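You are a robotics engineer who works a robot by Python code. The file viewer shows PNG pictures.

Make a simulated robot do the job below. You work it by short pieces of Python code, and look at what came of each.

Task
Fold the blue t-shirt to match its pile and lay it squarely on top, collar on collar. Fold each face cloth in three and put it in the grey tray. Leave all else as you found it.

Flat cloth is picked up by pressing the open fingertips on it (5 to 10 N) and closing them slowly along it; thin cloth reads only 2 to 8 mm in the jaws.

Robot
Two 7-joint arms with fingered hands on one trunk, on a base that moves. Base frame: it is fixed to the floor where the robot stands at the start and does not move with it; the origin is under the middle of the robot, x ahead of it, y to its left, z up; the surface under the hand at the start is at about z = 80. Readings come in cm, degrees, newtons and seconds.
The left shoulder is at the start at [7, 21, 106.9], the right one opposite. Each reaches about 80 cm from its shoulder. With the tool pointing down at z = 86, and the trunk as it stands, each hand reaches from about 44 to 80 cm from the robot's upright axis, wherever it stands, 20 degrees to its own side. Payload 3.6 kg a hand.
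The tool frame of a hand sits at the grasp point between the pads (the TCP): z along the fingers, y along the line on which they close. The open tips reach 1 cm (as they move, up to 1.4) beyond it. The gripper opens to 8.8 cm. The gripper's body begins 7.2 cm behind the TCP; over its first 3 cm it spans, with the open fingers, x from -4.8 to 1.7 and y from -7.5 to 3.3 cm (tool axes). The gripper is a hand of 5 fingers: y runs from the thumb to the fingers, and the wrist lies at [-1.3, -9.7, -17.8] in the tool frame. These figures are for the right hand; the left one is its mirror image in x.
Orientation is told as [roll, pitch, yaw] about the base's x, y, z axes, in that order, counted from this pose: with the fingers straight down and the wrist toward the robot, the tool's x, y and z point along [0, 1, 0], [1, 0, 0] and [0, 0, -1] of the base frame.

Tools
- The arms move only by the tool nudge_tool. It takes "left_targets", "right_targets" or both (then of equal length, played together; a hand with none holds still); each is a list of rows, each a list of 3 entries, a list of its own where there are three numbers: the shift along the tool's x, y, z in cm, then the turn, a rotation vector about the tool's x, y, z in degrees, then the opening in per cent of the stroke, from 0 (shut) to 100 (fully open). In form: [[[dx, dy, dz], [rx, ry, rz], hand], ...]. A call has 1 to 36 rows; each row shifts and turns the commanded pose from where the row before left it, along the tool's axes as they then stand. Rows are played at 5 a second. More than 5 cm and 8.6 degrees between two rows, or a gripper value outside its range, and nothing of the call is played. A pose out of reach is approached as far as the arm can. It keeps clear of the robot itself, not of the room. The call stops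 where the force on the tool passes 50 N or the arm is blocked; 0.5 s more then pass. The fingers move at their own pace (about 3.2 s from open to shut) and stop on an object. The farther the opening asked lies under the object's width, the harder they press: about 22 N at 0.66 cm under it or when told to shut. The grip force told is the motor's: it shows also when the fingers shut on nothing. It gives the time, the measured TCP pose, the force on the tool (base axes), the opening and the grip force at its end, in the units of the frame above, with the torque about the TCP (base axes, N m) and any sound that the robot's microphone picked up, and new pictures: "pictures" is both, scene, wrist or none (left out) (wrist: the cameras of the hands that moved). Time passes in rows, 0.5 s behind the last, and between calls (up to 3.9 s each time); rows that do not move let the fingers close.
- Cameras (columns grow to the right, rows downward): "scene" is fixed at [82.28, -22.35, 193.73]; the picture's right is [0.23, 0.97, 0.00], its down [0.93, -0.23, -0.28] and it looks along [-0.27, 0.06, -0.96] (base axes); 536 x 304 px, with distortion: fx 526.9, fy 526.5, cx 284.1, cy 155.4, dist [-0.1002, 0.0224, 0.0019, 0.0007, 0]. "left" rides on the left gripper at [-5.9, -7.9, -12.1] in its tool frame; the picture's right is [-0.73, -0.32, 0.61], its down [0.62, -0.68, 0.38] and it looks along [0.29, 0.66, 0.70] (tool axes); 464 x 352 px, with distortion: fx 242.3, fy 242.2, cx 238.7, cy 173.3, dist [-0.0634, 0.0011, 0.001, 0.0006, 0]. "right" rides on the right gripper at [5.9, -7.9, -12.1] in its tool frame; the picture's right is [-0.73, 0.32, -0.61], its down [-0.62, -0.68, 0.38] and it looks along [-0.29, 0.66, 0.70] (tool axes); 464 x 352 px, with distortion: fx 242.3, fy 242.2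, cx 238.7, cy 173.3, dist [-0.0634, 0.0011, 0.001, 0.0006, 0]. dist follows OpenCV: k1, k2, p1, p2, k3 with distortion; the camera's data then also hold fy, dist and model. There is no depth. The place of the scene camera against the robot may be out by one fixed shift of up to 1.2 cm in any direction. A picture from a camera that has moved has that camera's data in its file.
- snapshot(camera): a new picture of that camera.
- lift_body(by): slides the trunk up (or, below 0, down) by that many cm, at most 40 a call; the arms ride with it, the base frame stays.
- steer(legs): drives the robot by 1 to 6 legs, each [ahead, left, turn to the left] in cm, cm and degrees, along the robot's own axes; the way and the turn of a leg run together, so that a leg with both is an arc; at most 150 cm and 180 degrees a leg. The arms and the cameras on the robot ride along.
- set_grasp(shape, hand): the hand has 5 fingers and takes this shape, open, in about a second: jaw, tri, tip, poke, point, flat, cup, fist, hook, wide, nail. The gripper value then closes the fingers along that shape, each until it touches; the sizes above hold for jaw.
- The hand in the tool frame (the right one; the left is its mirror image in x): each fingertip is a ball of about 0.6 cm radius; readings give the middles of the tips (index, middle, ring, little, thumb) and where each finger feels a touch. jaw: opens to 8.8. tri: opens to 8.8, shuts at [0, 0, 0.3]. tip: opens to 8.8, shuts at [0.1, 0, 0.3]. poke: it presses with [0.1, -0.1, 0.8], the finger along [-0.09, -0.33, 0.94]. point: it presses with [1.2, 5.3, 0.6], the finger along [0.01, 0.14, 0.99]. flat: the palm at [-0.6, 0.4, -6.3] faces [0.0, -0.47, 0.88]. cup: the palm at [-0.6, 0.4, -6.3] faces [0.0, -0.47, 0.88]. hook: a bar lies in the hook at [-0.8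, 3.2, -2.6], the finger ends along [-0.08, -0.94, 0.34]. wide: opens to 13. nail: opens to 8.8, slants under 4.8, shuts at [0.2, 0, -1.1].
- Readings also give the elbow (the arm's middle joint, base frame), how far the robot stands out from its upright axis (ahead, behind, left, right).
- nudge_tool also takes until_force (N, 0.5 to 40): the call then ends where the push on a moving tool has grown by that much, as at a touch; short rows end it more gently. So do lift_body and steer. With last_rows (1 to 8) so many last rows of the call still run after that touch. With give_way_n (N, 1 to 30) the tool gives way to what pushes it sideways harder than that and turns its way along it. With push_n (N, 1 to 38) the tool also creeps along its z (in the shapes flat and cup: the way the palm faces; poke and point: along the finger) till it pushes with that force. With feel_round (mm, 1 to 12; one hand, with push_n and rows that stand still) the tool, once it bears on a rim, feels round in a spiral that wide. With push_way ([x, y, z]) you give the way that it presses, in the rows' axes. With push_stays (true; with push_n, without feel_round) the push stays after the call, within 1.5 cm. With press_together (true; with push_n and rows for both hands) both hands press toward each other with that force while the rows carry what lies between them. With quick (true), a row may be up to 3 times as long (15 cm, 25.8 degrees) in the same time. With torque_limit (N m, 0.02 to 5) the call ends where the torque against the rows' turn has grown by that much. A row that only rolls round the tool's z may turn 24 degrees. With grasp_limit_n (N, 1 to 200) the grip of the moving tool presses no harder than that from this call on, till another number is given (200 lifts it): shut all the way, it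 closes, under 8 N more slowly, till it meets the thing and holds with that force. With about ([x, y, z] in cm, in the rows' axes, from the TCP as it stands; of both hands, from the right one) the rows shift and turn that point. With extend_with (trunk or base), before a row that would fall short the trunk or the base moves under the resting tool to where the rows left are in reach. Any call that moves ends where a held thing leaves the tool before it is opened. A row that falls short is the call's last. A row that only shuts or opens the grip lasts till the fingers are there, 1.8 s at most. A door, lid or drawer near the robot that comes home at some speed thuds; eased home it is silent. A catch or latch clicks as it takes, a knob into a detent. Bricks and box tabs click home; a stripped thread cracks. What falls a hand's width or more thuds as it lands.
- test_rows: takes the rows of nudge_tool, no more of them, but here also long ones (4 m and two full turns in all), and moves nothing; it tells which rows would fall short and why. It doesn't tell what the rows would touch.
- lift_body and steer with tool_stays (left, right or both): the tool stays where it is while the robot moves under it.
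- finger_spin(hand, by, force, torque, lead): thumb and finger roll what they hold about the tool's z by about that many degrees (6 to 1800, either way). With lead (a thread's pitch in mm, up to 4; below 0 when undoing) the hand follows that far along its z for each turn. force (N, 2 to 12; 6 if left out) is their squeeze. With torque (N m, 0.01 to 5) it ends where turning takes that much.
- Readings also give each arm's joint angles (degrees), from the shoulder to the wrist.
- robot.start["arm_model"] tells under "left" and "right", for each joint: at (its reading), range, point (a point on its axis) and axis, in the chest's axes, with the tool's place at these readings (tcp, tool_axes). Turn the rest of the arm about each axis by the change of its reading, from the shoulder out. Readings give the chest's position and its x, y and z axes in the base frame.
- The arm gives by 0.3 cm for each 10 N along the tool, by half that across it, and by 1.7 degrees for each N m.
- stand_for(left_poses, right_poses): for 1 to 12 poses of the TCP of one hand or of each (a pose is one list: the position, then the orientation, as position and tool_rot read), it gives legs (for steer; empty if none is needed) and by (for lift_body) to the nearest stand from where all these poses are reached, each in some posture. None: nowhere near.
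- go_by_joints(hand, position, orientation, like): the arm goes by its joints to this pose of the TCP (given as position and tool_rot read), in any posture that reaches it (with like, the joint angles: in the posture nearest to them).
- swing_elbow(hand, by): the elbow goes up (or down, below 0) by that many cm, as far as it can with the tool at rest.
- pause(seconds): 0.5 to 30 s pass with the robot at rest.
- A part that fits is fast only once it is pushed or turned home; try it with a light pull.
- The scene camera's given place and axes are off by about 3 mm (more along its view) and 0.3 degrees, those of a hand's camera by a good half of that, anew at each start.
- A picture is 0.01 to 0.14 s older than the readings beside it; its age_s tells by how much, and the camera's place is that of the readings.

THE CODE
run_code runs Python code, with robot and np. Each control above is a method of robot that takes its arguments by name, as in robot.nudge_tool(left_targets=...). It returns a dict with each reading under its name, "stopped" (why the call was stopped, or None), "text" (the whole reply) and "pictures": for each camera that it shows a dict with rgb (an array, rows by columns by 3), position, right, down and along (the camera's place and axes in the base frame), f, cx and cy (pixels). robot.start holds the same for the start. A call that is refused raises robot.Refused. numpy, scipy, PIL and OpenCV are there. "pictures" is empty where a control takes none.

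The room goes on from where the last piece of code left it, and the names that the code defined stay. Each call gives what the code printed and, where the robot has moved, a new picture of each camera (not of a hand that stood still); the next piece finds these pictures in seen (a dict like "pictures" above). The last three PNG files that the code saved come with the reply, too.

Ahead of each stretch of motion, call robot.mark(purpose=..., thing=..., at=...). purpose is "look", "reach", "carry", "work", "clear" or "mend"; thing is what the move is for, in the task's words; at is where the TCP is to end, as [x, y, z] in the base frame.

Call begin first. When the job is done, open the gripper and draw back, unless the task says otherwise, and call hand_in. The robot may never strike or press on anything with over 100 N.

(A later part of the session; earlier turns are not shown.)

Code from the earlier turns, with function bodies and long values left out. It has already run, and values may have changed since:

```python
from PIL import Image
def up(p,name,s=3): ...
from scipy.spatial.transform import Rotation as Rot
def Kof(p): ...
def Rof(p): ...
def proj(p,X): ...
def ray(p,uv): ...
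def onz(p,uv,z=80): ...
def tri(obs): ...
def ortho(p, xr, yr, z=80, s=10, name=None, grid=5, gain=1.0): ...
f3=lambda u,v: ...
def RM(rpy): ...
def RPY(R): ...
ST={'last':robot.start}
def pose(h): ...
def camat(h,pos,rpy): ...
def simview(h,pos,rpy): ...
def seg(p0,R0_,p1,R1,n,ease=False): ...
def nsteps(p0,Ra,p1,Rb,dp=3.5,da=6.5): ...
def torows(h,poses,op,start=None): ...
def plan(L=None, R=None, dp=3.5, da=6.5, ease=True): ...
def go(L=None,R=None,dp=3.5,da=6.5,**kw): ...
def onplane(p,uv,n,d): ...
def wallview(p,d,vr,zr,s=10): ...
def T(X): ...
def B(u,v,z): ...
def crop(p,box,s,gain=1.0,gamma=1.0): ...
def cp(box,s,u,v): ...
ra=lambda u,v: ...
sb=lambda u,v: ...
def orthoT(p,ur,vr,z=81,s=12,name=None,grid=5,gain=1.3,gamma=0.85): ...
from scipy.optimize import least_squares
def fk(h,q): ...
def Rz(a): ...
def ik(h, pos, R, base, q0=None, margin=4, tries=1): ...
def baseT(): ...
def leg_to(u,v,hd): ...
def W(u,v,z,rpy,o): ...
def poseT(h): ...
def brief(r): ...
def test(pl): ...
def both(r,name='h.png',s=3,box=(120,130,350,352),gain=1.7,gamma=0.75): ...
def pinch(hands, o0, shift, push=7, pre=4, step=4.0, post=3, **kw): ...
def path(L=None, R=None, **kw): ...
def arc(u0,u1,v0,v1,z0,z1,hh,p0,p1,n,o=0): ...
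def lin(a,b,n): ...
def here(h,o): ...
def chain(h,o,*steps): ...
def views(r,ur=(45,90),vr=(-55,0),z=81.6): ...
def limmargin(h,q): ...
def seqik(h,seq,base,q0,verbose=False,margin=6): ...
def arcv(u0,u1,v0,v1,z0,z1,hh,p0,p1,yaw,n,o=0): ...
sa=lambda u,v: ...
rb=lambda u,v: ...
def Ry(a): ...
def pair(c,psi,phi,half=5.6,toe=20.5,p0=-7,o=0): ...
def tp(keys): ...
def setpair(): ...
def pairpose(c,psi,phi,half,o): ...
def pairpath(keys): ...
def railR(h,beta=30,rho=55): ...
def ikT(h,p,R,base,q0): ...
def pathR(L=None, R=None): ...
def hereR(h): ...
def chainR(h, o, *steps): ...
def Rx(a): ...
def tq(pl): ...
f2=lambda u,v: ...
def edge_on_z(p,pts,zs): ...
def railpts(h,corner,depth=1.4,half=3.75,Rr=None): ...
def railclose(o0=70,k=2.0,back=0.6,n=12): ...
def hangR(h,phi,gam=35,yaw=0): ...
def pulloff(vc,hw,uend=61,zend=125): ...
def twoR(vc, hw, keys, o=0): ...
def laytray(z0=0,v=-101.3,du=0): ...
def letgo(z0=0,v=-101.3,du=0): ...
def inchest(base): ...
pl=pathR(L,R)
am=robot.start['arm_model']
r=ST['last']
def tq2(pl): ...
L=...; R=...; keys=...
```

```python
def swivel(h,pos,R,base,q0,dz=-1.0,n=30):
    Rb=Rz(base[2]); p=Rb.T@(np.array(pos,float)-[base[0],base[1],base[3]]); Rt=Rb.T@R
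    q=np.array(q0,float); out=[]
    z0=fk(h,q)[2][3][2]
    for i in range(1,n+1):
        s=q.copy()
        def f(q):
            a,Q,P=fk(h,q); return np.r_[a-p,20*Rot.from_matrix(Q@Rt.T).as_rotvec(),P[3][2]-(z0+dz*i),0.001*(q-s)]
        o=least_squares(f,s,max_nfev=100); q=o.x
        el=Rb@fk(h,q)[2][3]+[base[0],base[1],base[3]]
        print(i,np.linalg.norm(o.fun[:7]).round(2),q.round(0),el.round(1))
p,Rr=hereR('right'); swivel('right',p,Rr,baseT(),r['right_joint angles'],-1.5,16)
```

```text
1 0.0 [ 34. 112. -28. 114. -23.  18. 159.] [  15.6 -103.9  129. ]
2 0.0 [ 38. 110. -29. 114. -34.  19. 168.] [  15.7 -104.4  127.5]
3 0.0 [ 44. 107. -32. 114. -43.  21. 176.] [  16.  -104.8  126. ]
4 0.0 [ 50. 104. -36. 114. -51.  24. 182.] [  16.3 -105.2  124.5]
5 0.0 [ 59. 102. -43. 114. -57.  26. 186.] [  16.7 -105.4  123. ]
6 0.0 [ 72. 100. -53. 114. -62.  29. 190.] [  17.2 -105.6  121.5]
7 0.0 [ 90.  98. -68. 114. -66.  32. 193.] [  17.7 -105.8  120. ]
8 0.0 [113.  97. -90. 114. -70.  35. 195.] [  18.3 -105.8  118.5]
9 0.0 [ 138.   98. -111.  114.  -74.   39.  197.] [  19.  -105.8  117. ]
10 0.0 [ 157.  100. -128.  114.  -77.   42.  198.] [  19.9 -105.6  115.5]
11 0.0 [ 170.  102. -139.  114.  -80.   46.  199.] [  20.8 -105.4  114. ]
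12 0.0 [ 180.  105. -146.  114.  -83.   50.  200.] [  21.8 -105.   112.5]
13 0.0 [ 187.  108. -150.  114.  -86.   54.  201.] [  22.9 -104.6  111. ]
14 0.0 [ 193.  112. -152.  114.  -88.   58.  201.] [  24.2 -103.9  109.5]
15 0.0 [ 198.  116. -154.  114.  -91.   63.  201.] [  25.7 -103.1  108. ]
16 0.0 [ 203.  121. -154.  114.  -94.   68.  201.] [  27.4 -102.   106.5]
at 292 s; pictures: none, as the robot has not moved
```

```python
import time
rng=np.random.default_rng(0)
def planP(k1,k2,hw=8.1,tail=[(51.5,107.3,-8,30,0,5),(55.5,103,-5,30,0,4),(67,93.7,0,30,0,7)]):
    return twoR(-36,hw,[k1,k2]+tail)
t0=time.time(); res=[]
for it in range(40):
    k1=(rng.uniform(50,68),rng.uniform(114,124),rng.uniform(-55,10),rng.uniform(5,45),0,8,rng.uniform(-82,-62),8.0)
    k2=(rng.uniform(52,62),rng.uniform(114,118),rng.uniform(-35,5),rng.uniform(15,42),0,10,-40,8.1)
    L,R=planP(k1,k2)
    t=robot.test_rows(**pathR(None,R))['text'].split('\n')[0]
    ok=t.startswith('every')
    print(np.round(k1[:4]),round(k1[6]),np.round(k2[:4]),'OK' if ok else t[28:150])
    if time.time()-t0>100: break
print(time.time()-t0)
```

```text
[ 61. 117. -52.   6.] -66 [ 61. 116.  -6.  30.]  row 6, 7, 8, 12, 13, 14, 15, 16, 17, 18, 20, 21, 22, 23, 31, 32, 33, 34 (row 6: joint 4 at its end (1 is at the shoulder)
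[ 67. 122. -55.  39.] -81 [ 59. 115.  -0.  30.]  row 14, 15, 16, 17, 18, 19, 20, 21, 22, 23, 24, 25, 26, 27, 28, 29, 30, 31, 32, 33, 34 (row 14: the arm would meet the ot
[ 55. 118. -53.  10.] -69 [ 58. 116. -20.  42.]  row 5, 6, 7, 8, 9, 10, 11, 15, 16, 17, 18, 19, 20, 21, 22, 23, 24, 25, 26, 27, 28, 29, 30, 31, 32, 33, 34 (row 5: joint 4
[ 68. 121. -13.  33.] -74 [ 53. 117. -14.  23.]  row 12, 13, 14, 15, 16, 17, 18, 19, 20, 21, 22, 23, 27, 28, 29, 30, 31, 32, 33, 34 (row 12: joint 2, 7 at its end (1 is a
[ 59. 123.   6.  19.] -71 [ 55. 116. -21.  26.]  row 6, 7, 8, 10, 11, 12, 13, 14, 16, 17, 18, 19, 20, 21, 22, 25, 26, 27, 28, 29, 30, 31, 32, 33, 34 (row 6: joint 2, 7 at
[ 66. 116. -14.   8.] -65 [ 60. 115.   0.  17.]  row 9, 10, 11, 12, 13, 14, 15, 16, 17, 18, 19 (row 9: the arm would meet the other arm; short by 1.8 cm and 1.0 degrees; 
[ 56. 116. -26.  37.] -77 [ 53. 116. -27.  17.]  row 11, 12, 13, 14, 15, 16, 17, 18, 19, 20, 21, 22, 23, 24, 25, 26, 27, 28, 29, 30, 31, 32, 33, 34 (row 11: joint 4 at it
[ 60. 117. -11.  13.] -63 [ 56. 114. -10.  40.]  row 8, 9, 10, 11, 12, 13, 14, 15, 16, 17, 18, 19, 20, 21, 22, 23 (row 8: the arm would meet the other arm; short by 1.6 c
[ 58. 124. -23.  22.] -70 [ 62. 118. -17.  35.]  row 9, 10, 11, 13, 14, 15, 16, 17, 18, 19, 20, 21, 22, 23, 24, 25, 26, 27, 28, 29, 30, 31, 32, 33, 34 (row 9: joint 2, 7 
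[ 59. 119.  -4.  22.] -67 [ 59. 118. -30.  35.]  row 7, 8, 12, 13, 14, 15, 16, 17, 18, 19, 20, 21, 22, 23, 24, 25, 26, 27, 28, 29, 30, 31, 32, 33, 34 (row 7: joint 2, 7 a
[ 67. 124. -54.  40.] -62 [ 62. 115.   4.  39.]  row 11, 12, 13, 14, 15, 16, 17, 18, 33, 34 (row 11: the arm would meet the other arm; short by 2.4 cm and 5.0 degrees; an
[ 65. 119. -40.  37.] -64 [ 55. 116. -17.  40.]  row 12, 13, 14, 15, 16, 17, 18, 32, 33, 34 (row 12: the arm would meet the other arm; short by 3.0 cm and 2.0 degrees; an
[ 51. 121. -15.   6.] -68 [ 52. 117. -14.  40.]  row 5, 6, 7, 8, 12, 13, 14, 15, 16, 17, 18, 19, 20, 21, 22, 23, 24, 25, 26, 27, 28, 29, 30, 31, 32, 33, 34 (row 5: joint 
[ 51. 122. -51.  19.] -73 [ 62. 116. -25.  22.]  row 6, 7, 8, 9, 10, 11, 12, 13, 14, 15, 16, 17, 18, 19, 20, 21, 22 (row 6: joint 4 at its end (1 is at the shoulder); sho
[ 66. 116. -47.  17.] -70 [ 58. 117. -13.  23.]  row 12, 13, 14, 15, 16, 17, 18, 32, 33, 34 (row 12: the arm would meet the other arm; short by 0.3 cm and 0.0 degrees; an
[ 57. 122. -14.  43.] -75 [ 58. 116.  -1.  19.]  row 12, 13, 14, 15, 16, 17, 18, 21, 22, 23 (row 12: joint 2, 7 at its end (1 is at the shoulder); short by 0.8 cm and 1.0
[ 57. 123. -52.  38.] -74 [ 60. 114. -20.  17.]  row 12, 13, 14, 16, 17, 18, 19, 20, 21, 22, 29, 30, 31, 32, 33, 34 (row 12: joint 4 at its end (1 is at the shoulder); sh
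[ 62. 117.  -9.  43.] -79 [ 61. 114. -20.  27.]  row 14, 15, 16, 17, 18, 19, 20, 21, 22, 23, 24, 25, 26, 27, 28, 29, 30, 31, 32, 33, 34 (row 14: the arm would meet the ot
[ 59. 124.  -5.  17.] -77 [ 61. 118. -15.  24.]  row 8, 10, 11, 12, 13, 14, 15, 16, 17, 22, 23 (row 8: joint 2, 7 at its end (1 is at the shoulder); short by 0.8 cm and 3
[ 68. 117. -43.  40.] -66 [ 59. 118.   2.  35.]  row 12, 13, 14, 15, 16, 17, 18, 29, 30, 31, 32, 33, 34 (row 12: the arm would meet the other arm; short by 2.6 cm and 4.0
[ 65. 116. -46.  32.] -68 [ 54. 116.   1.  30.]  row 12, 13, 14, 15, 16, 17, 18, 31, 32, 33, 34 (row 12: the arm would meet the other arm; short by 1.0 cm and 1.0 degrees
[ 60. 116. -21.  26.] -80 [ 62. 116. -35.  36.]  row 15, 16, 17, 18, 19, 20, 21, 22, 23, 24, 25, 26, 27, 28, 29, 30, 31, 32, 33, 34 (row 15: the arm would meet the other 
[ 68. 120. -34.  13.] -69 [ 54. 116. -11.  41.]  row 11, 12, 13, 14, 15, 16, 17, 18, 19, 34 (row 11: the arm would meet the other arm; short by 1.7 cm and 2.0 degrees; an
[ 51. 119.  -7.  12.] -74 [ 53. 117. -31.  26.]  row 7, 8, 10, 11, 12, 13, 14, 15, 16, 17, 18, 19, 20, 21 (row 7: joint 2, 7 at its end (1 is at the shoulder); short by 1
[ 66. 119.   4.  36.] -64 [ 53. 114. -32.  38.]  row 7, 8, 12, 13, 14, 15, 16, 17, 18, 19, 20, 21, 22, 23, 24, 25, 26, 27, 28, 29, 30, 31, 32, 33, 34 (row 7: joint 2, 7 a
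[ 61. 119. -44.  32.] -76 [ 59. 116. -15.  36.]  row 14, 15, 16, 17, 18, 21, 22 (row 14: the arm would meet the other arm; short by 4.7 cm and 3.0 degrees; another postur
[ 52. 120. -42.  37.] -72 [ 62. 115.   4.  37.]  row 8, 9, 10, 11, 12, 13, 17, 18, 19, 20, 21, 22, 23, 31, 32, 33, 34 (row 8: joint 4 at its end (1 is at the shoulder); s
[ 59. 122. -16.  31.] -64 [ 53. 117. -20.  24.]  row 9, 10, 11, 12, 13, 14, 15, 16, 17, 18, 19, 20, 21, 22, 24, 25, 26, 27, 28, 29, 30, 31, 32, 33, 34 (row 9: joint 2, 7 
[ 68. 122. -23.  22.] -64 [ 53. 117.  -3.  37.]  row 11, 12, 13, 14, 15, 16, 17, 18, 19, 20, 21, 22, 23, 24, 25, 26, 27, 28, 29, 30, 31, 32, 33, 34 (row 11: the arm would
[ 56. 122. -40.  19.] -74 [ 57. 114. -19.  15.]  row 9, 10, 11, 12, 13, 14, 15, 16, 17, 19, 20, 21, 22 (row 9: joint 4 at its end (1 is at the shoulder); short by 1.0 cm 
[ 63. 123. -46.  33.] -66 [ 62. 117. -18.  41.]  row 11, 12, 13, 14, 15, 16, 17, 18, 19, 22 (row 11: the arm would meet the other arm; short by 1.6 cm and 2.0 degrees; an
[ 68. 119.  -6.  42.] -72 [ 61. 117. -23.  36.]  row 13, 14, 15, 16, 17, 18, 19, 20, 21, 22, 23, 24, 25, 26, 27, 28, 29, 30, 31, 32, 33, 34 (row 13: the arm would meet th
[ 60. 115. -30.   8.] -72 [ 56. 116. -12.  18.]  row 12, 13, 14, 15, 16, 17, 18, 20, 21, 22 (row 12: the arm would meet the other arm; short by 3.1 cm and 2.0 degrees; an
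[ 67. 121.  -1.  41.] -70 [ 52. 117. -12.  37.]  row 12, 13, 14, 15, 16, 17, 18, 19, 20, 21, 22, 23, 24, 25, 26, 27, 28, 29, 30, 31, 32, 33, 34 (row 12: joint 2, 7 at its
[ 60. 122.  10.  19.] -79 [ 56. 117. -17.  31.]  row 8, 9, 10, 11, 12, 13, 14, 15, 16, 17, 18, 19, 20, 21, 22, 23, 24, 25, 26, 27, 28, 29, 30, 31, 32, 33, 34 (row 8: join
[ 52. 121. -37.  13.] -65 [ 58. 116.   1.  17.]  row 5, 6, 7, 8, 12, 13, 14, 15, 16, 17, 18, 19, 20, 21, 22, 23, 33, 34 (row 5: joint 4 at its end (1 is at the shoulder);
[ 63. 117. -44.  32.] -75 [ 55. 118. -27.  29.]  row 15, 16, 17, 18, 19, 32, 33, 34 (row 15: the arm would meet the other arm; short by 4.2 cm and 2.0 degrees; another po
[ 50. 116.   2.  37.] -71 [ 54. 116. -35.  34.]  row 11, 12, 13, 14, 15, 16, 17, 18, 20, 21, 22, 23 (row 11: joint 4 at its end (1 is at the shoulder); short by 2.4 cm an
[ 63. 120. -15.   8.] -77 [ 58. 116.   5.  40.]  row 8, 9, 10, 11, 12, 13, 14, 15, 16, 17, 18, 19, 20, 21, 22, 23, 24, 25, 26, 27, 28, 29, 30, 31, 32, 33, 34 (row 8: join
[ 53. 120. -10.  10.] -76 [ 59. 118. -21.  21.]  row 7, 8, 10, 11, 12, 13, 14, 15, 16, 17, 20, 21, 22, 23 (row 7: joint 2, 7 at its end (1 is at the shoulder); short by 0
11.678328514099121
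at 292 s; pictures: scene
```

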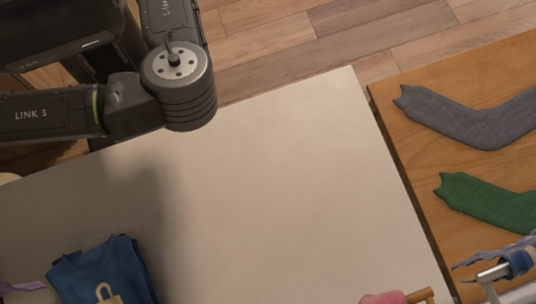

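```python
import re
def score(pl):
    t=robot.test_rows(**pl)['text']
    if t.startswith('every'): return 0,'OK'
    n=0; s=''
    for l in t.split('\n'):
        m=re.match(r'(left|right) hand would fall short: row ([0-9, ]+)\((row \d+: [^;]*; short by [0-9.]+ cm and [0-9.]+)',l)
        if m: n+=len(m.group(2).split(',')); s+=m.group(1)[0]+':'+m.group(2).replace(' ','')+' '+m.group(3).replace('(1 is at the shoulder)','')+' '
    return (n if n else 99),s or t[:100]
def planQ(x):
    u1,z1,v1,p1,t1,u2,z2,p2,t2=x
    tail=[(51.5,107.3,-8,30,0,5),(55.5,103,-5,30,0,4),(67,93.7,0,30,0,7)]
    L,_=twoR(-36,8.1,[(u1,z1,-26,32,0,8,v1,8.0),(u2,z2,-15,32,0,10,-40,8.1)]+tail)
    _,R=twoR(-36,8.1,[(u1,z1,p1,t1,0,8,v1,8.0),(u2,z2,p2,t2,0,10,-40,8.1)]+tail)
    return L,R
lo=np.array([52,114,-82,-60,5,52,114,-35,15]); hi=np.array([70,124,-58,0,45,64,118,5,42])
res=[]; t0=time.time()
while time.time()-t0<100:
    x=rng.uniform(lo,hi); n,s_=score(pathR(*planQ(x))); res.append((n,x.round(0),s_))
    if sum(a[0]==0 for a in res)>=8: break
res.sort(key=lambda a:a[0]); print(len(res))
for a in res[:15]: print(a)
```

```text
39
(0, array([ 61., 118., -81., -48.,  43.,  54., 117.,  -2.,  26.]), 'OK')
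(0, array([ 65., 115., -72., -36.,  13.,  63., 114., -35.,  24.]), 'OK')
(0, array([ 61., 122., -77., -55.,  27.,  54., 114.,  -4.,  37.]), 'OK')
(0, array([ 59., 117., -75., -38.,  28.,  58., 115., -10.,  33.]), 'OK')
(0, array([ 66., 122., -76., -51.,  13.,  57., 116., -27.,  36.]), 'OK')
(0, array([ 66., 120., -79., -55.,  18.,  63., 116.,   1.,  27.]), 'OK')
(0, array([ 58., 118., -70., -32.,  38.,  54., 117.,   1.,  17.]), 'OK')
(0, array([ 65., 118., -70., -48.,  42.,  54., 116., -11.,  38.]), 'OK')
(9, array([ 64., 120., -67.,  -6.,  12.,  54., 114., -32.,  29.]), 'r:6,7,8,14,15,16,17,18,34 row 6: joint 2, 7 at its end ; short by 1.5 cm and 3.0 ')
(9, array([ 66., 115., -76., -12.,  23.,  63., 116.,  -3.,  20.]), 'r:11,12,13,14,15,16,17,18,23 row 11: joint 2, 7 at its end ; short by 2.1 cm and 1.0 ')
(9, array([ 59., 116., -75., -35.,  43.,  58., 118., -34.,  17.]), 'r:12,13,14,15,16,17,18,20,21 row 12: joint 4 at its end ; short by 0.9 cm and 1.0 ')
(9, array([ 67., 121., -75., -15.,  22.,  64., 116.,  -2.,  15.]), 'r:10,11,12,13,14,15,16,17,18 row 10: joint 2, 7 at its end ; short by 1.1 cm and 1.0 ')
(10, array([ 52., 117., -72.,  -2.,   8.,  61., 116., -30.,  25.]), 'r:6,7,8,11,12,21,22,32,33,34 row 6: joint 2, 7 at its end ; short by 0.8 cm and 2.0 ')
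(12, array([ 60., 122., -66., -10.,  35.,  60., 118.,  -2.,  20.]), 'r:9,10,11,12,13,14,15,16,17,18,22,23 row 9: joint 2, 7 at its end ; short by 0.7 cm and 1.0 ')
(13, array([ 67., 120., -71., -45.,   8.,  52., 116., -27.,  41.]), 'r:14,15,16,22,23,26,28,29,30,31,32,33,34 row 14: joint 4 at its end ; short by 3.3 cm and 3.0 ')
at 292 s; pictures: scene
```

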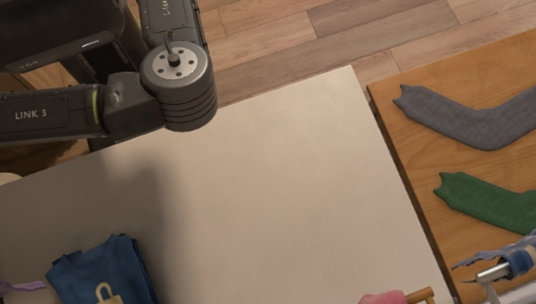

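```python
for c in [(61,118,-73,-45,32,57,116,-14,33),(63,118,-72,-44,30,56,116,-12,32),(60,117.5,-75,-42,30,57,115.5,-10,32)]:
    ok=[score(pathR(*planQ(np.array(c)+(rng.uniform(-1,1,9)*[1.5,1.2,2,4,4,1.5,1,4,4] if i else 0))))[0] for i in range(9)]
    print(c,ok)
```

```text
(61, 118, -73, -45, 32, 57, 116, -14, 33) [0, 0, 0, 0, 0, 0, 0, 0, 0]
(63, 118, -72, -44, 30, 56, 116, -12, 32) [0, 0, 0, 0, 0, 0, 0, 0, 0]
(60, 117.5, -75, -42, 30, 57, 115.5, -10, 32) [0, 13, 0, 0, 0, 0, 0, 0, 0]
at 292 s; pictures: scene
```

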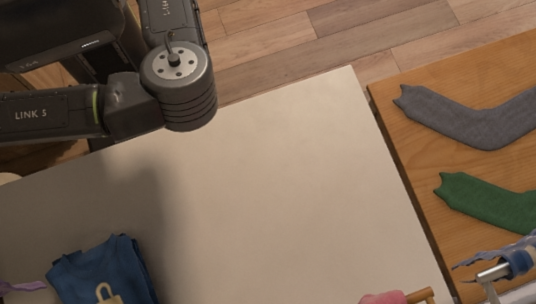

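```python
L,R=planQ((61,118,-73,-45,32,57,116,-14,33))
robot.mark(purpose='carry',thing='purple face cloth',at=list(B(51.5,-44.1,107.3)))
pl=pathR(L[:23],R[:23])
r=brief(robot.nudge_tool(**pl,pictures='both'))
print(r['left_joint angles'],r['right_joint angles'])
both(r,box=(0,0,464,352),s=2,gain=1.4)
Image.fromarray(crop(r['pictures']['scene'],(0,0,536,304),3,1.2,0.85)).save('s.png')
```

```text
t 298.6 stopped: None base (12.34, -54.13, 0.3, 118.79)
  left [ 51.45 -27.72 107.27] [-30.3  -8.2  -0. ] F [ 0.4  -4.57 -0.8 ] open 0.0 grip 22.3 elbow [ 15.  -3. 116.]
  right [ 51.57 -43.82 107.29] [29.7 -8.8 -0.2] F [ 0.31  4.59 -0.2 ] open 0.02 grip 22.7 elbow [ 47. -80. 131.]
   left joints allow a turn about the tool's z of: [120.0, -20.0] | right joints allow a turn about the tool's z of: [120.0, -360.0]
[110.1, 104.7, -103.0, 141.1, 84.1, -45.0, 48.0] [115.0, 14.3, -105.3, 132.7, 45.6, -72.0, 142.3]
at 299 s; pictures: scene, right, left, h.png, s.png
```

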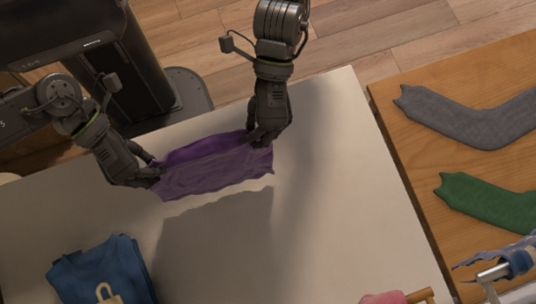

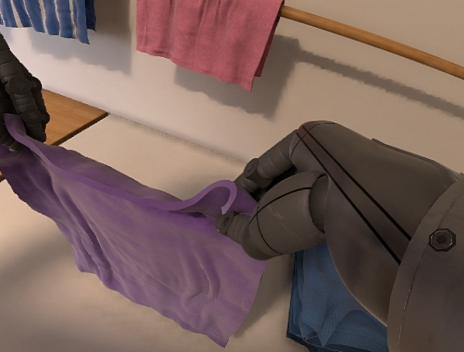

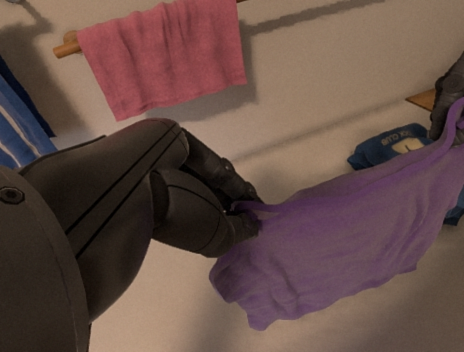

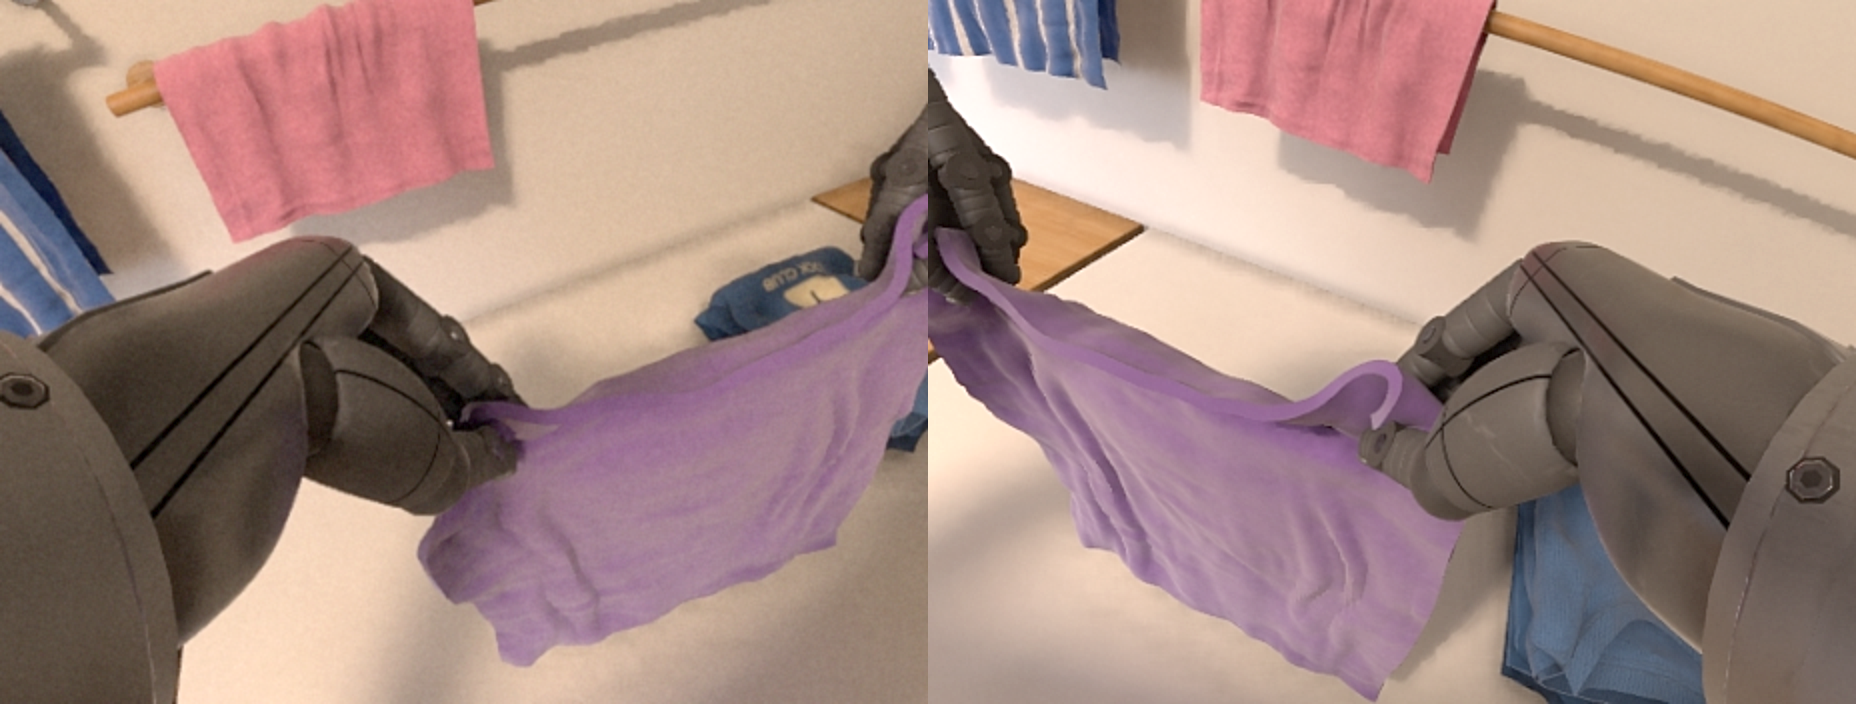

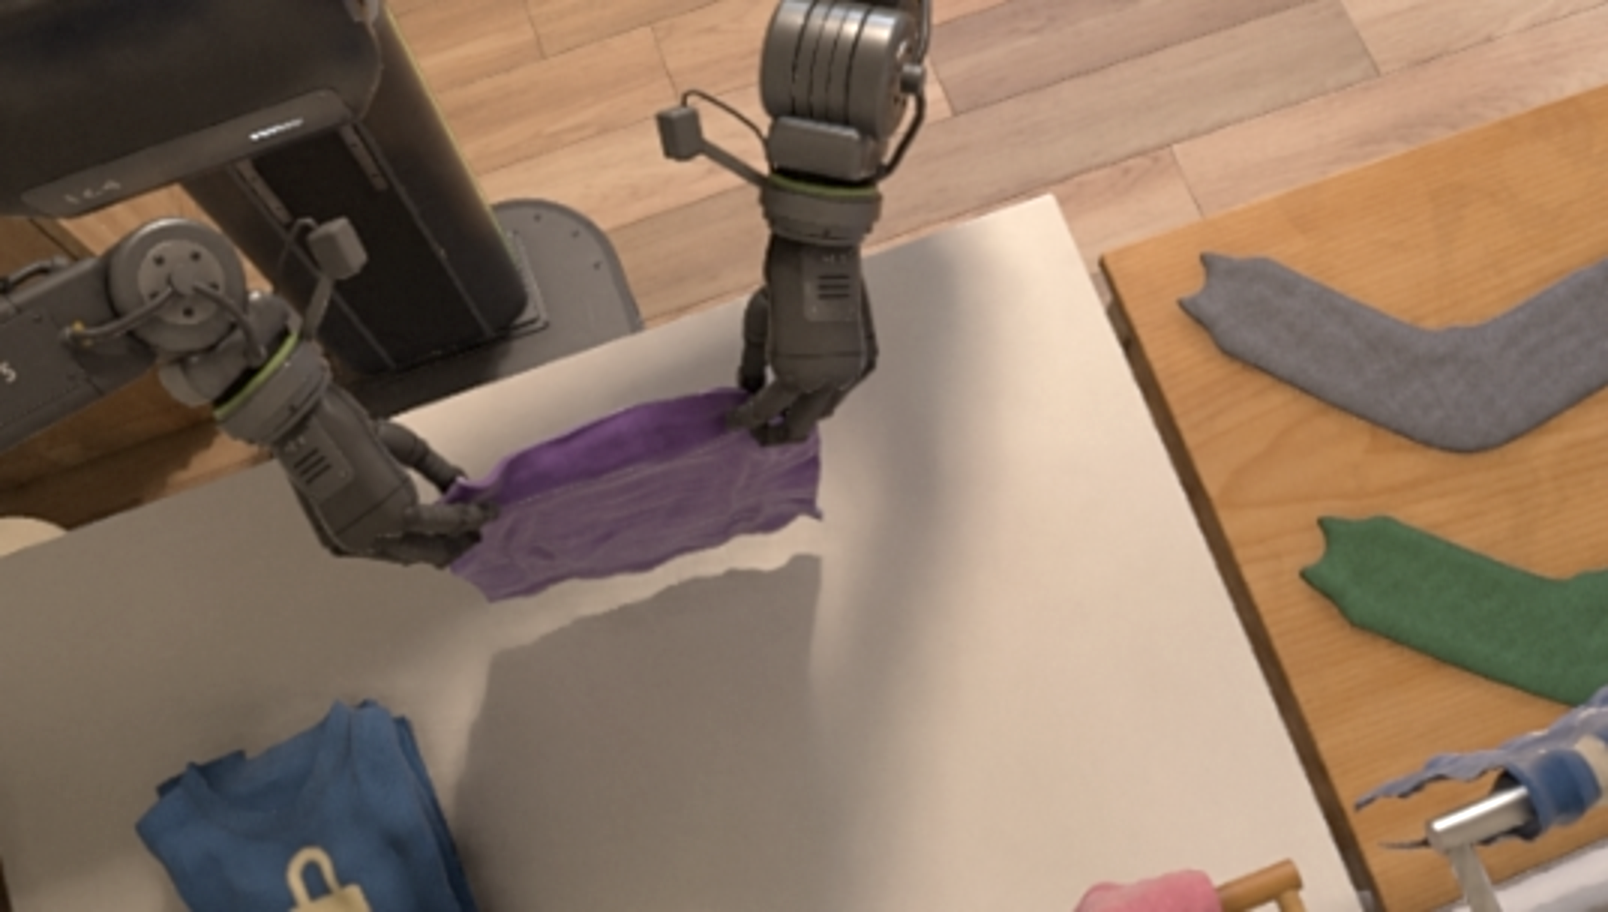

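```python
P=r['pictures']
X,e=tri([(P['left'],f2(836,543)),(P['right'],f2(1378-928,700)),(P['scene'],(488/3,600/3))]); print(T(X),e)
X,e=tri([(P['left'],f2(505,662)),(P['right'],f2(1086-928,546)),(P['scene'],(820/3,518/3))]); print(T(X),e)
# pink corners for later
X,e=tri([(P['left'],f2(234,241)),(P['right'],f2(1202-928,99))]); print('pink L',T(X),e)
X,e=tri([(P['left'],f2(494,167)),(P['right'],f2(1430-928,181))]); print('pink R',T(X),e)
L,R=twoR(-36,7.85,[(55.5,103,-5,30,0,4),(67,93.5,0,30,0,8),(75,86.3,0,25,0,6),(78.5,82.9,0,22,0,5)])
pl=pathR(L,R); tq(pl)
```

```text
[ 50.5  -48.    84.58] [0.12, 0.14, 0.14]
[ 52.57 -24.3   82.13] [0.5, 0.53, 0.53]
pink L [ 83.11 -14.72 104.42] [0.04, 0.04]
pink R [ 82.36 -37.76 103.72] [0.12, 0.12]
['every row is in reach']
at 301 s; pictures: scene
```

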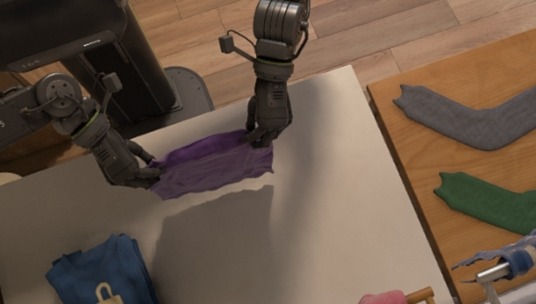

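```python
def twoK(keysL,keysR,o=0):
    # keys: (u,v,z,pitch,toe,opening,rows)
    return [chainR(h,o,*[((k[0],k[1],k[2]),hangR(h,k[3],k[4]),k[5],k[6]) for k in ks]) for h,ks in(('left',keysL),('right',keysR))]
vl,vr=-28.15,-43.8
L,R=twoK([(55,vl,103.5,-5,30,0,4),(67,vl,94,0,30,0,8),(75,vl,86.5,0,25,0,6),(78.7,vl,82.9,0,22,0,5)],
         [(54.7,vr,101.8,-5,30,0,4),(65.8,vr,92.8,0,30,0,8),(73.5,vr,86.0,0,25,0,6),(77.0,vr,82.9,0,22,0,5)])
pl=pathR(L,R)
if tq(pl):
    robot.mark(purpose='work',thing='purple face cloth',at=list(B(77,vr,82.9)))
    r=brief(robot.nudge_tool(**pl,pictures='both'))
    both(r,box=(0,0,464,352),s=2,gain=1.4)
    orthoT(r['pictures']['scene'],(45,85),(-58,-14),z=80.6,s=20,name='o.png')
```

```text
['every row is in reach']
t 306.0 stopped: None base (12.33, -54.13, 0.3, 118.79)
  left [ 78.74 -28.    82.8 ] [-21.9   0.   -0.3] F [-0.62 -3.76 -0.8 ] open 0.0 grip 22.0 elbow [ 43. -15. 112.]
  right [ 76.71 -43.54  82.69] [22.3  0.5  0.3] F [-0.04  3.32  0.  ] open 0.0 grip 22.4 elbow [ 49. -71. 112.]
   left joints allow a turn about the tool's z of: [0.0, 0.0] | right joints allow a turn about the tool's z of: [40.0, -20.0]
at 306 s; pictures: scene, right, left, h.png, o.png
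```

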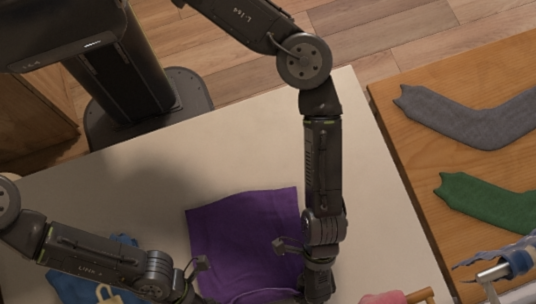

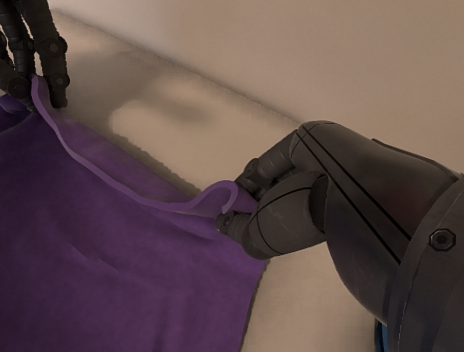

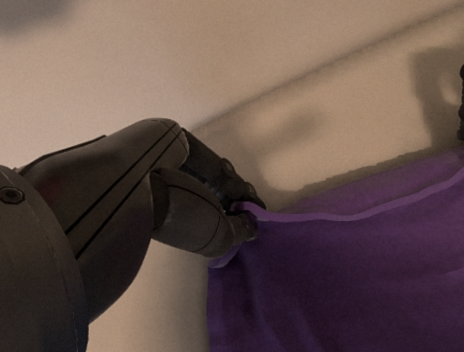

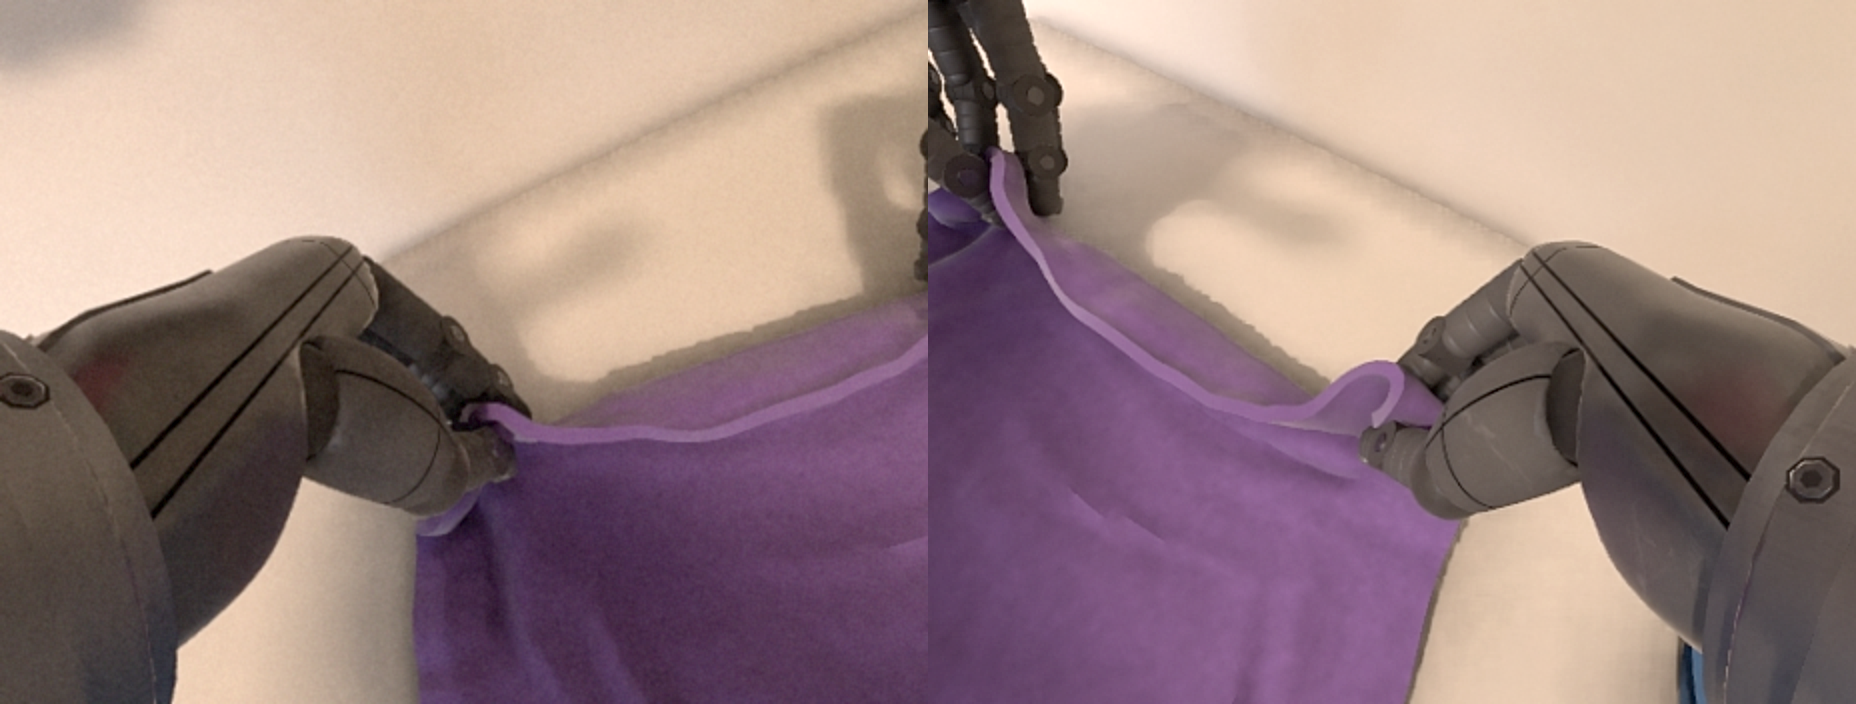

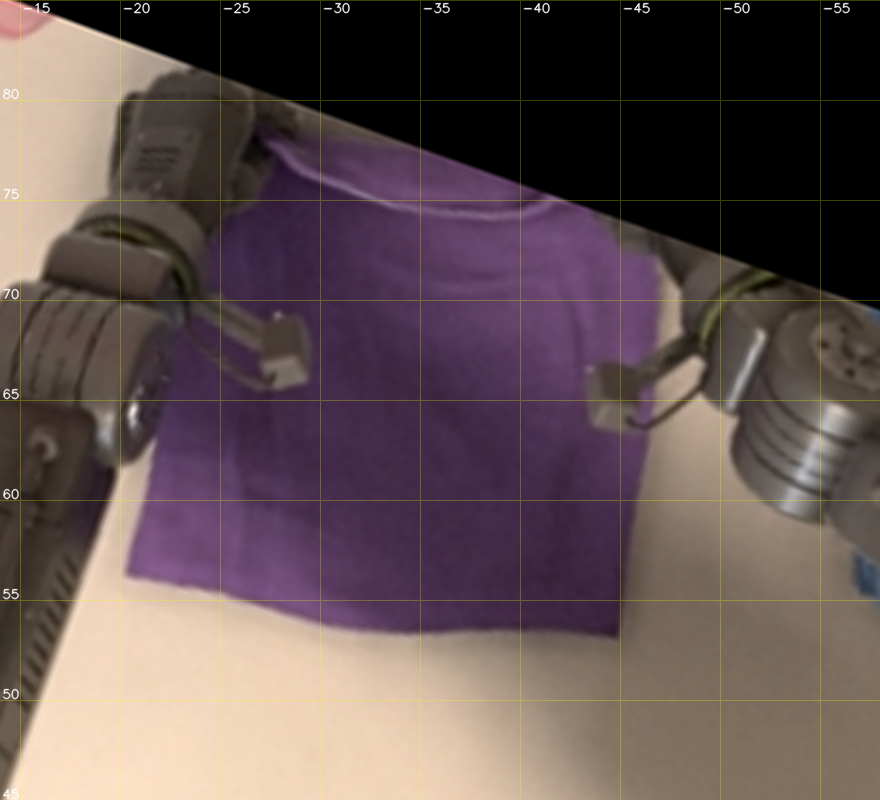

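```python
def twoC(org,yaw,hw,keys,o=0):
    # keys: (s,z,pitch,toe,opening,rows[,t[,hw]]) in a cloth frame at org turned by yaw
    out=[]; Q=Rz(yaw)
    for h,sg in(('left',1),('right',-1)):
        st=[]
        for k in keys:
            t=(k[6] if len(k)>6 else 0)+sg*(k[7] if len(k)>7 else hw)
            p=np.array([org[0],org[1],0])+Q@np.array([k[0],t,0]); p[2]=k[1]
            st.append((p,Q@hangR(h,k[2],k[3]),k[4],k[5]))
        out.append(chainR(h,o,*st))
    return out
org=(54.2,-32.6); yw=-7.6
L,R=twoC(org,yw,7.75,[(22.2,84.8,-10,21,0,4),(19,85.1,-24,19,0,4),(16.3,83.1,-30,18,0,5)])
print(L[0][0],R[0][0],L[-1][0],R[-1][0])
pl=pathR(L,R)
if tq(pl):
    robot.mark(purpose='work',thing='purple face cloth',at=list(B(*R[-1][0])))
    r=brief(robot.nudge_tool(**pl,pictures='both'))
    both(r,box=(0,0,464,352),s=2,gain=1.4)
    orthoT(r['pictures']['scene'],(45,85),(-58,-14),z=81,s=20,name='o.png')
```

```text
[ 78.50446716 -27.98637915  83.48882473] [ 76.46798874 -43.46867133  83.41904791] [ 71.38180033 -27.07385872  83.1       ] [ 69.33182628 -42.4376996   83.1       ]
['every row is in reach']
t 309.1 stopped: None base (12.33, -54.13, 0.3, 118.73)
  left [ 71.34 -27.15  83.13] [-18.1 -29.8  -7.4] F [-0.76 -3.24 -1.5 ] open 0.0 grip 22.2 elbow [ 37.  -8. 113.]
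  right [ 69.22 -42.51  83.12] [ 18.  -29.9  -7.7] F [ 1.15  2.19 -0.1 ] open 0.0 grip 21.9 elbow [ 48. -72. 107.]
   left joints allow a turn about the tool's z of: [290.0, -30.0] | right joints allow a turn about the tool's z of: [20.0, -90.0]
at 309 s; pictures: scene, right, left, h.png, o.png
```

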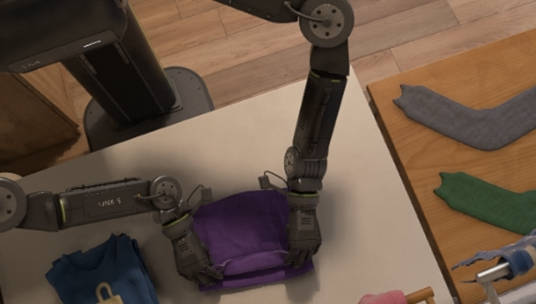

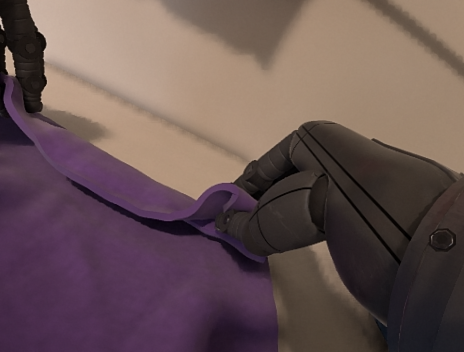

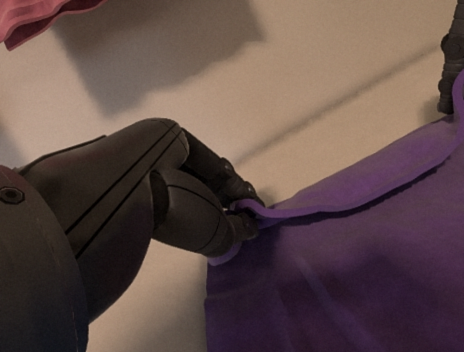

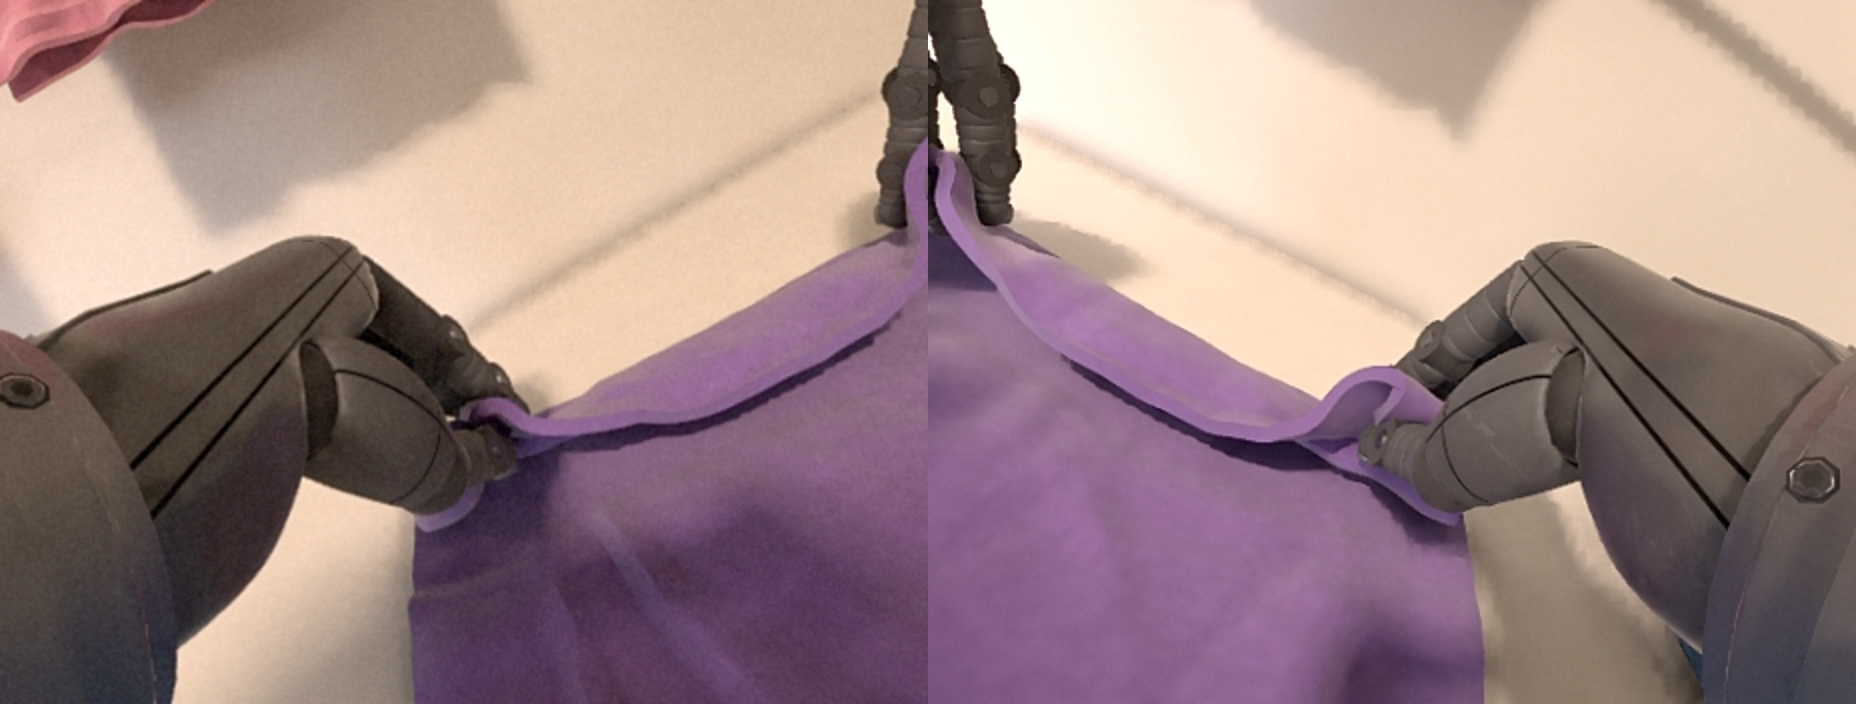

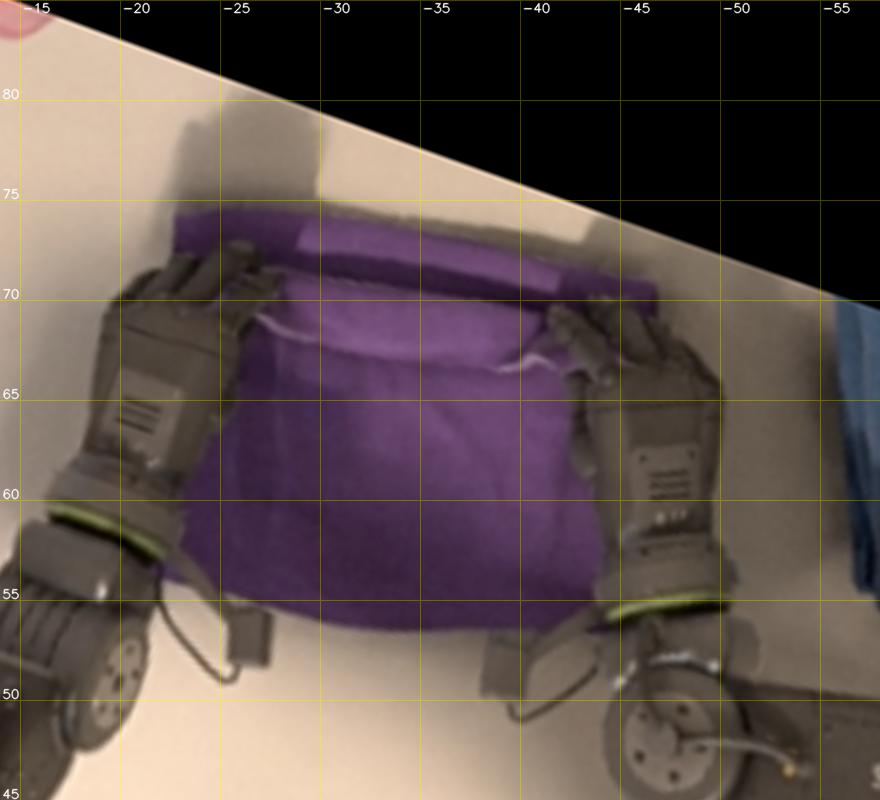

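```python
e=16.3
L,R=twoC(org,yw,7.75,[(e-0.4,83.2,-25,16,18,2),(e-2.4,83.1,-10,10,38,4),(e-6.7,82.8,0,4,45,5),(e-11,82.8,2,0,45,5),(1.9,89,0,0,45,5,0,9.4)])
pl=pathR(L,R)
if tq(pl):
    robot.mark(purpose='work',thing='purple face cloth',at=list(B(*R[-1][0])))
    r=brief(robot.nudge_tool(**pl,pictures='both'))
    both(r,box=(0,0,464,352),s=2,gain=1.4)
    orthoT(r['pictures']['scene'],(45,85),(-58,-14),z=81,s=20,name='o.png')
```

```text
['left hand would fall short: row 7, 8, 9, 10, 11, 13, 15, 19, 20, 21 (row 7: joint 3, 5 at its end (1 is at the shoulder); short by 0.8 cm and 3.0 degrees; another posture']
at 309 s; pictures: scene
```

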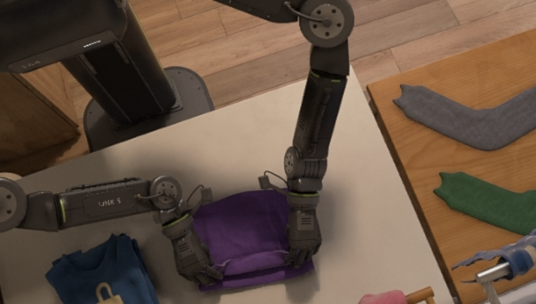

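```python
print(r['left_joint angles'],r['right_joint angles'])
p,Rr=hereR('left'); swivel('left',p,Rr,baseT(),r['left_joint angles'],1.5,10)
print(score(pl))
```

```text
[76.9, 57.9, -122.1, 88.8, 112.3, 24.7, -6.9] [70.7, -0.8, -116.8, 78.4, -1.3, -72.2, 131.3]
1 0.0 [  84.   53. -134.   87.  113.   29.   -1.] [ 38.5  -9.5 114.6]
2 0.0 [  89.   50. -143.   87.  115.   34.    3.] [ 40.  -10.6 116.1]
3 0.0 [  94.   45. -153.   87.  118.   40.    8.] [ 41.7 -12.2 117.6]
4 0.0 [  97.   38. -163.   87.  121.   46.   13.] [ 43.7 -14.6 119.1]
5 0.01 [  99.   22. -183.   87.  131.   60.   26.] [ 47.4 -21.2 120.6]
6 0.92 [ 101.   21. -184.   89.  132.   60.   26.] [ 47.6 -21.8 121.5]
7 1.84 [ 103.   20. -185.   91.  133.   58.   25.] [ 47.5 -22.  122.4]
8 2.77 [ 105.   20. -185.   92.  134.   57.   25.] [ 47.5 -22.2 123.3]
9 3.71 [ 107.   19. -186.   94.  134.   56.   25.] [ 47.4 -22.4 124.2]
10 4.66 [ 108.   19. -186.   96.  135.   55.   24.] [ 47.3 -22.7 125.1]
(10, 'l:7,8,9,10,11,13,15,19,20,21 row 7: joint 3, 5 at its end ; short by 0.8 cm and 3.0 ')
at 309 s; pictures: scene
```

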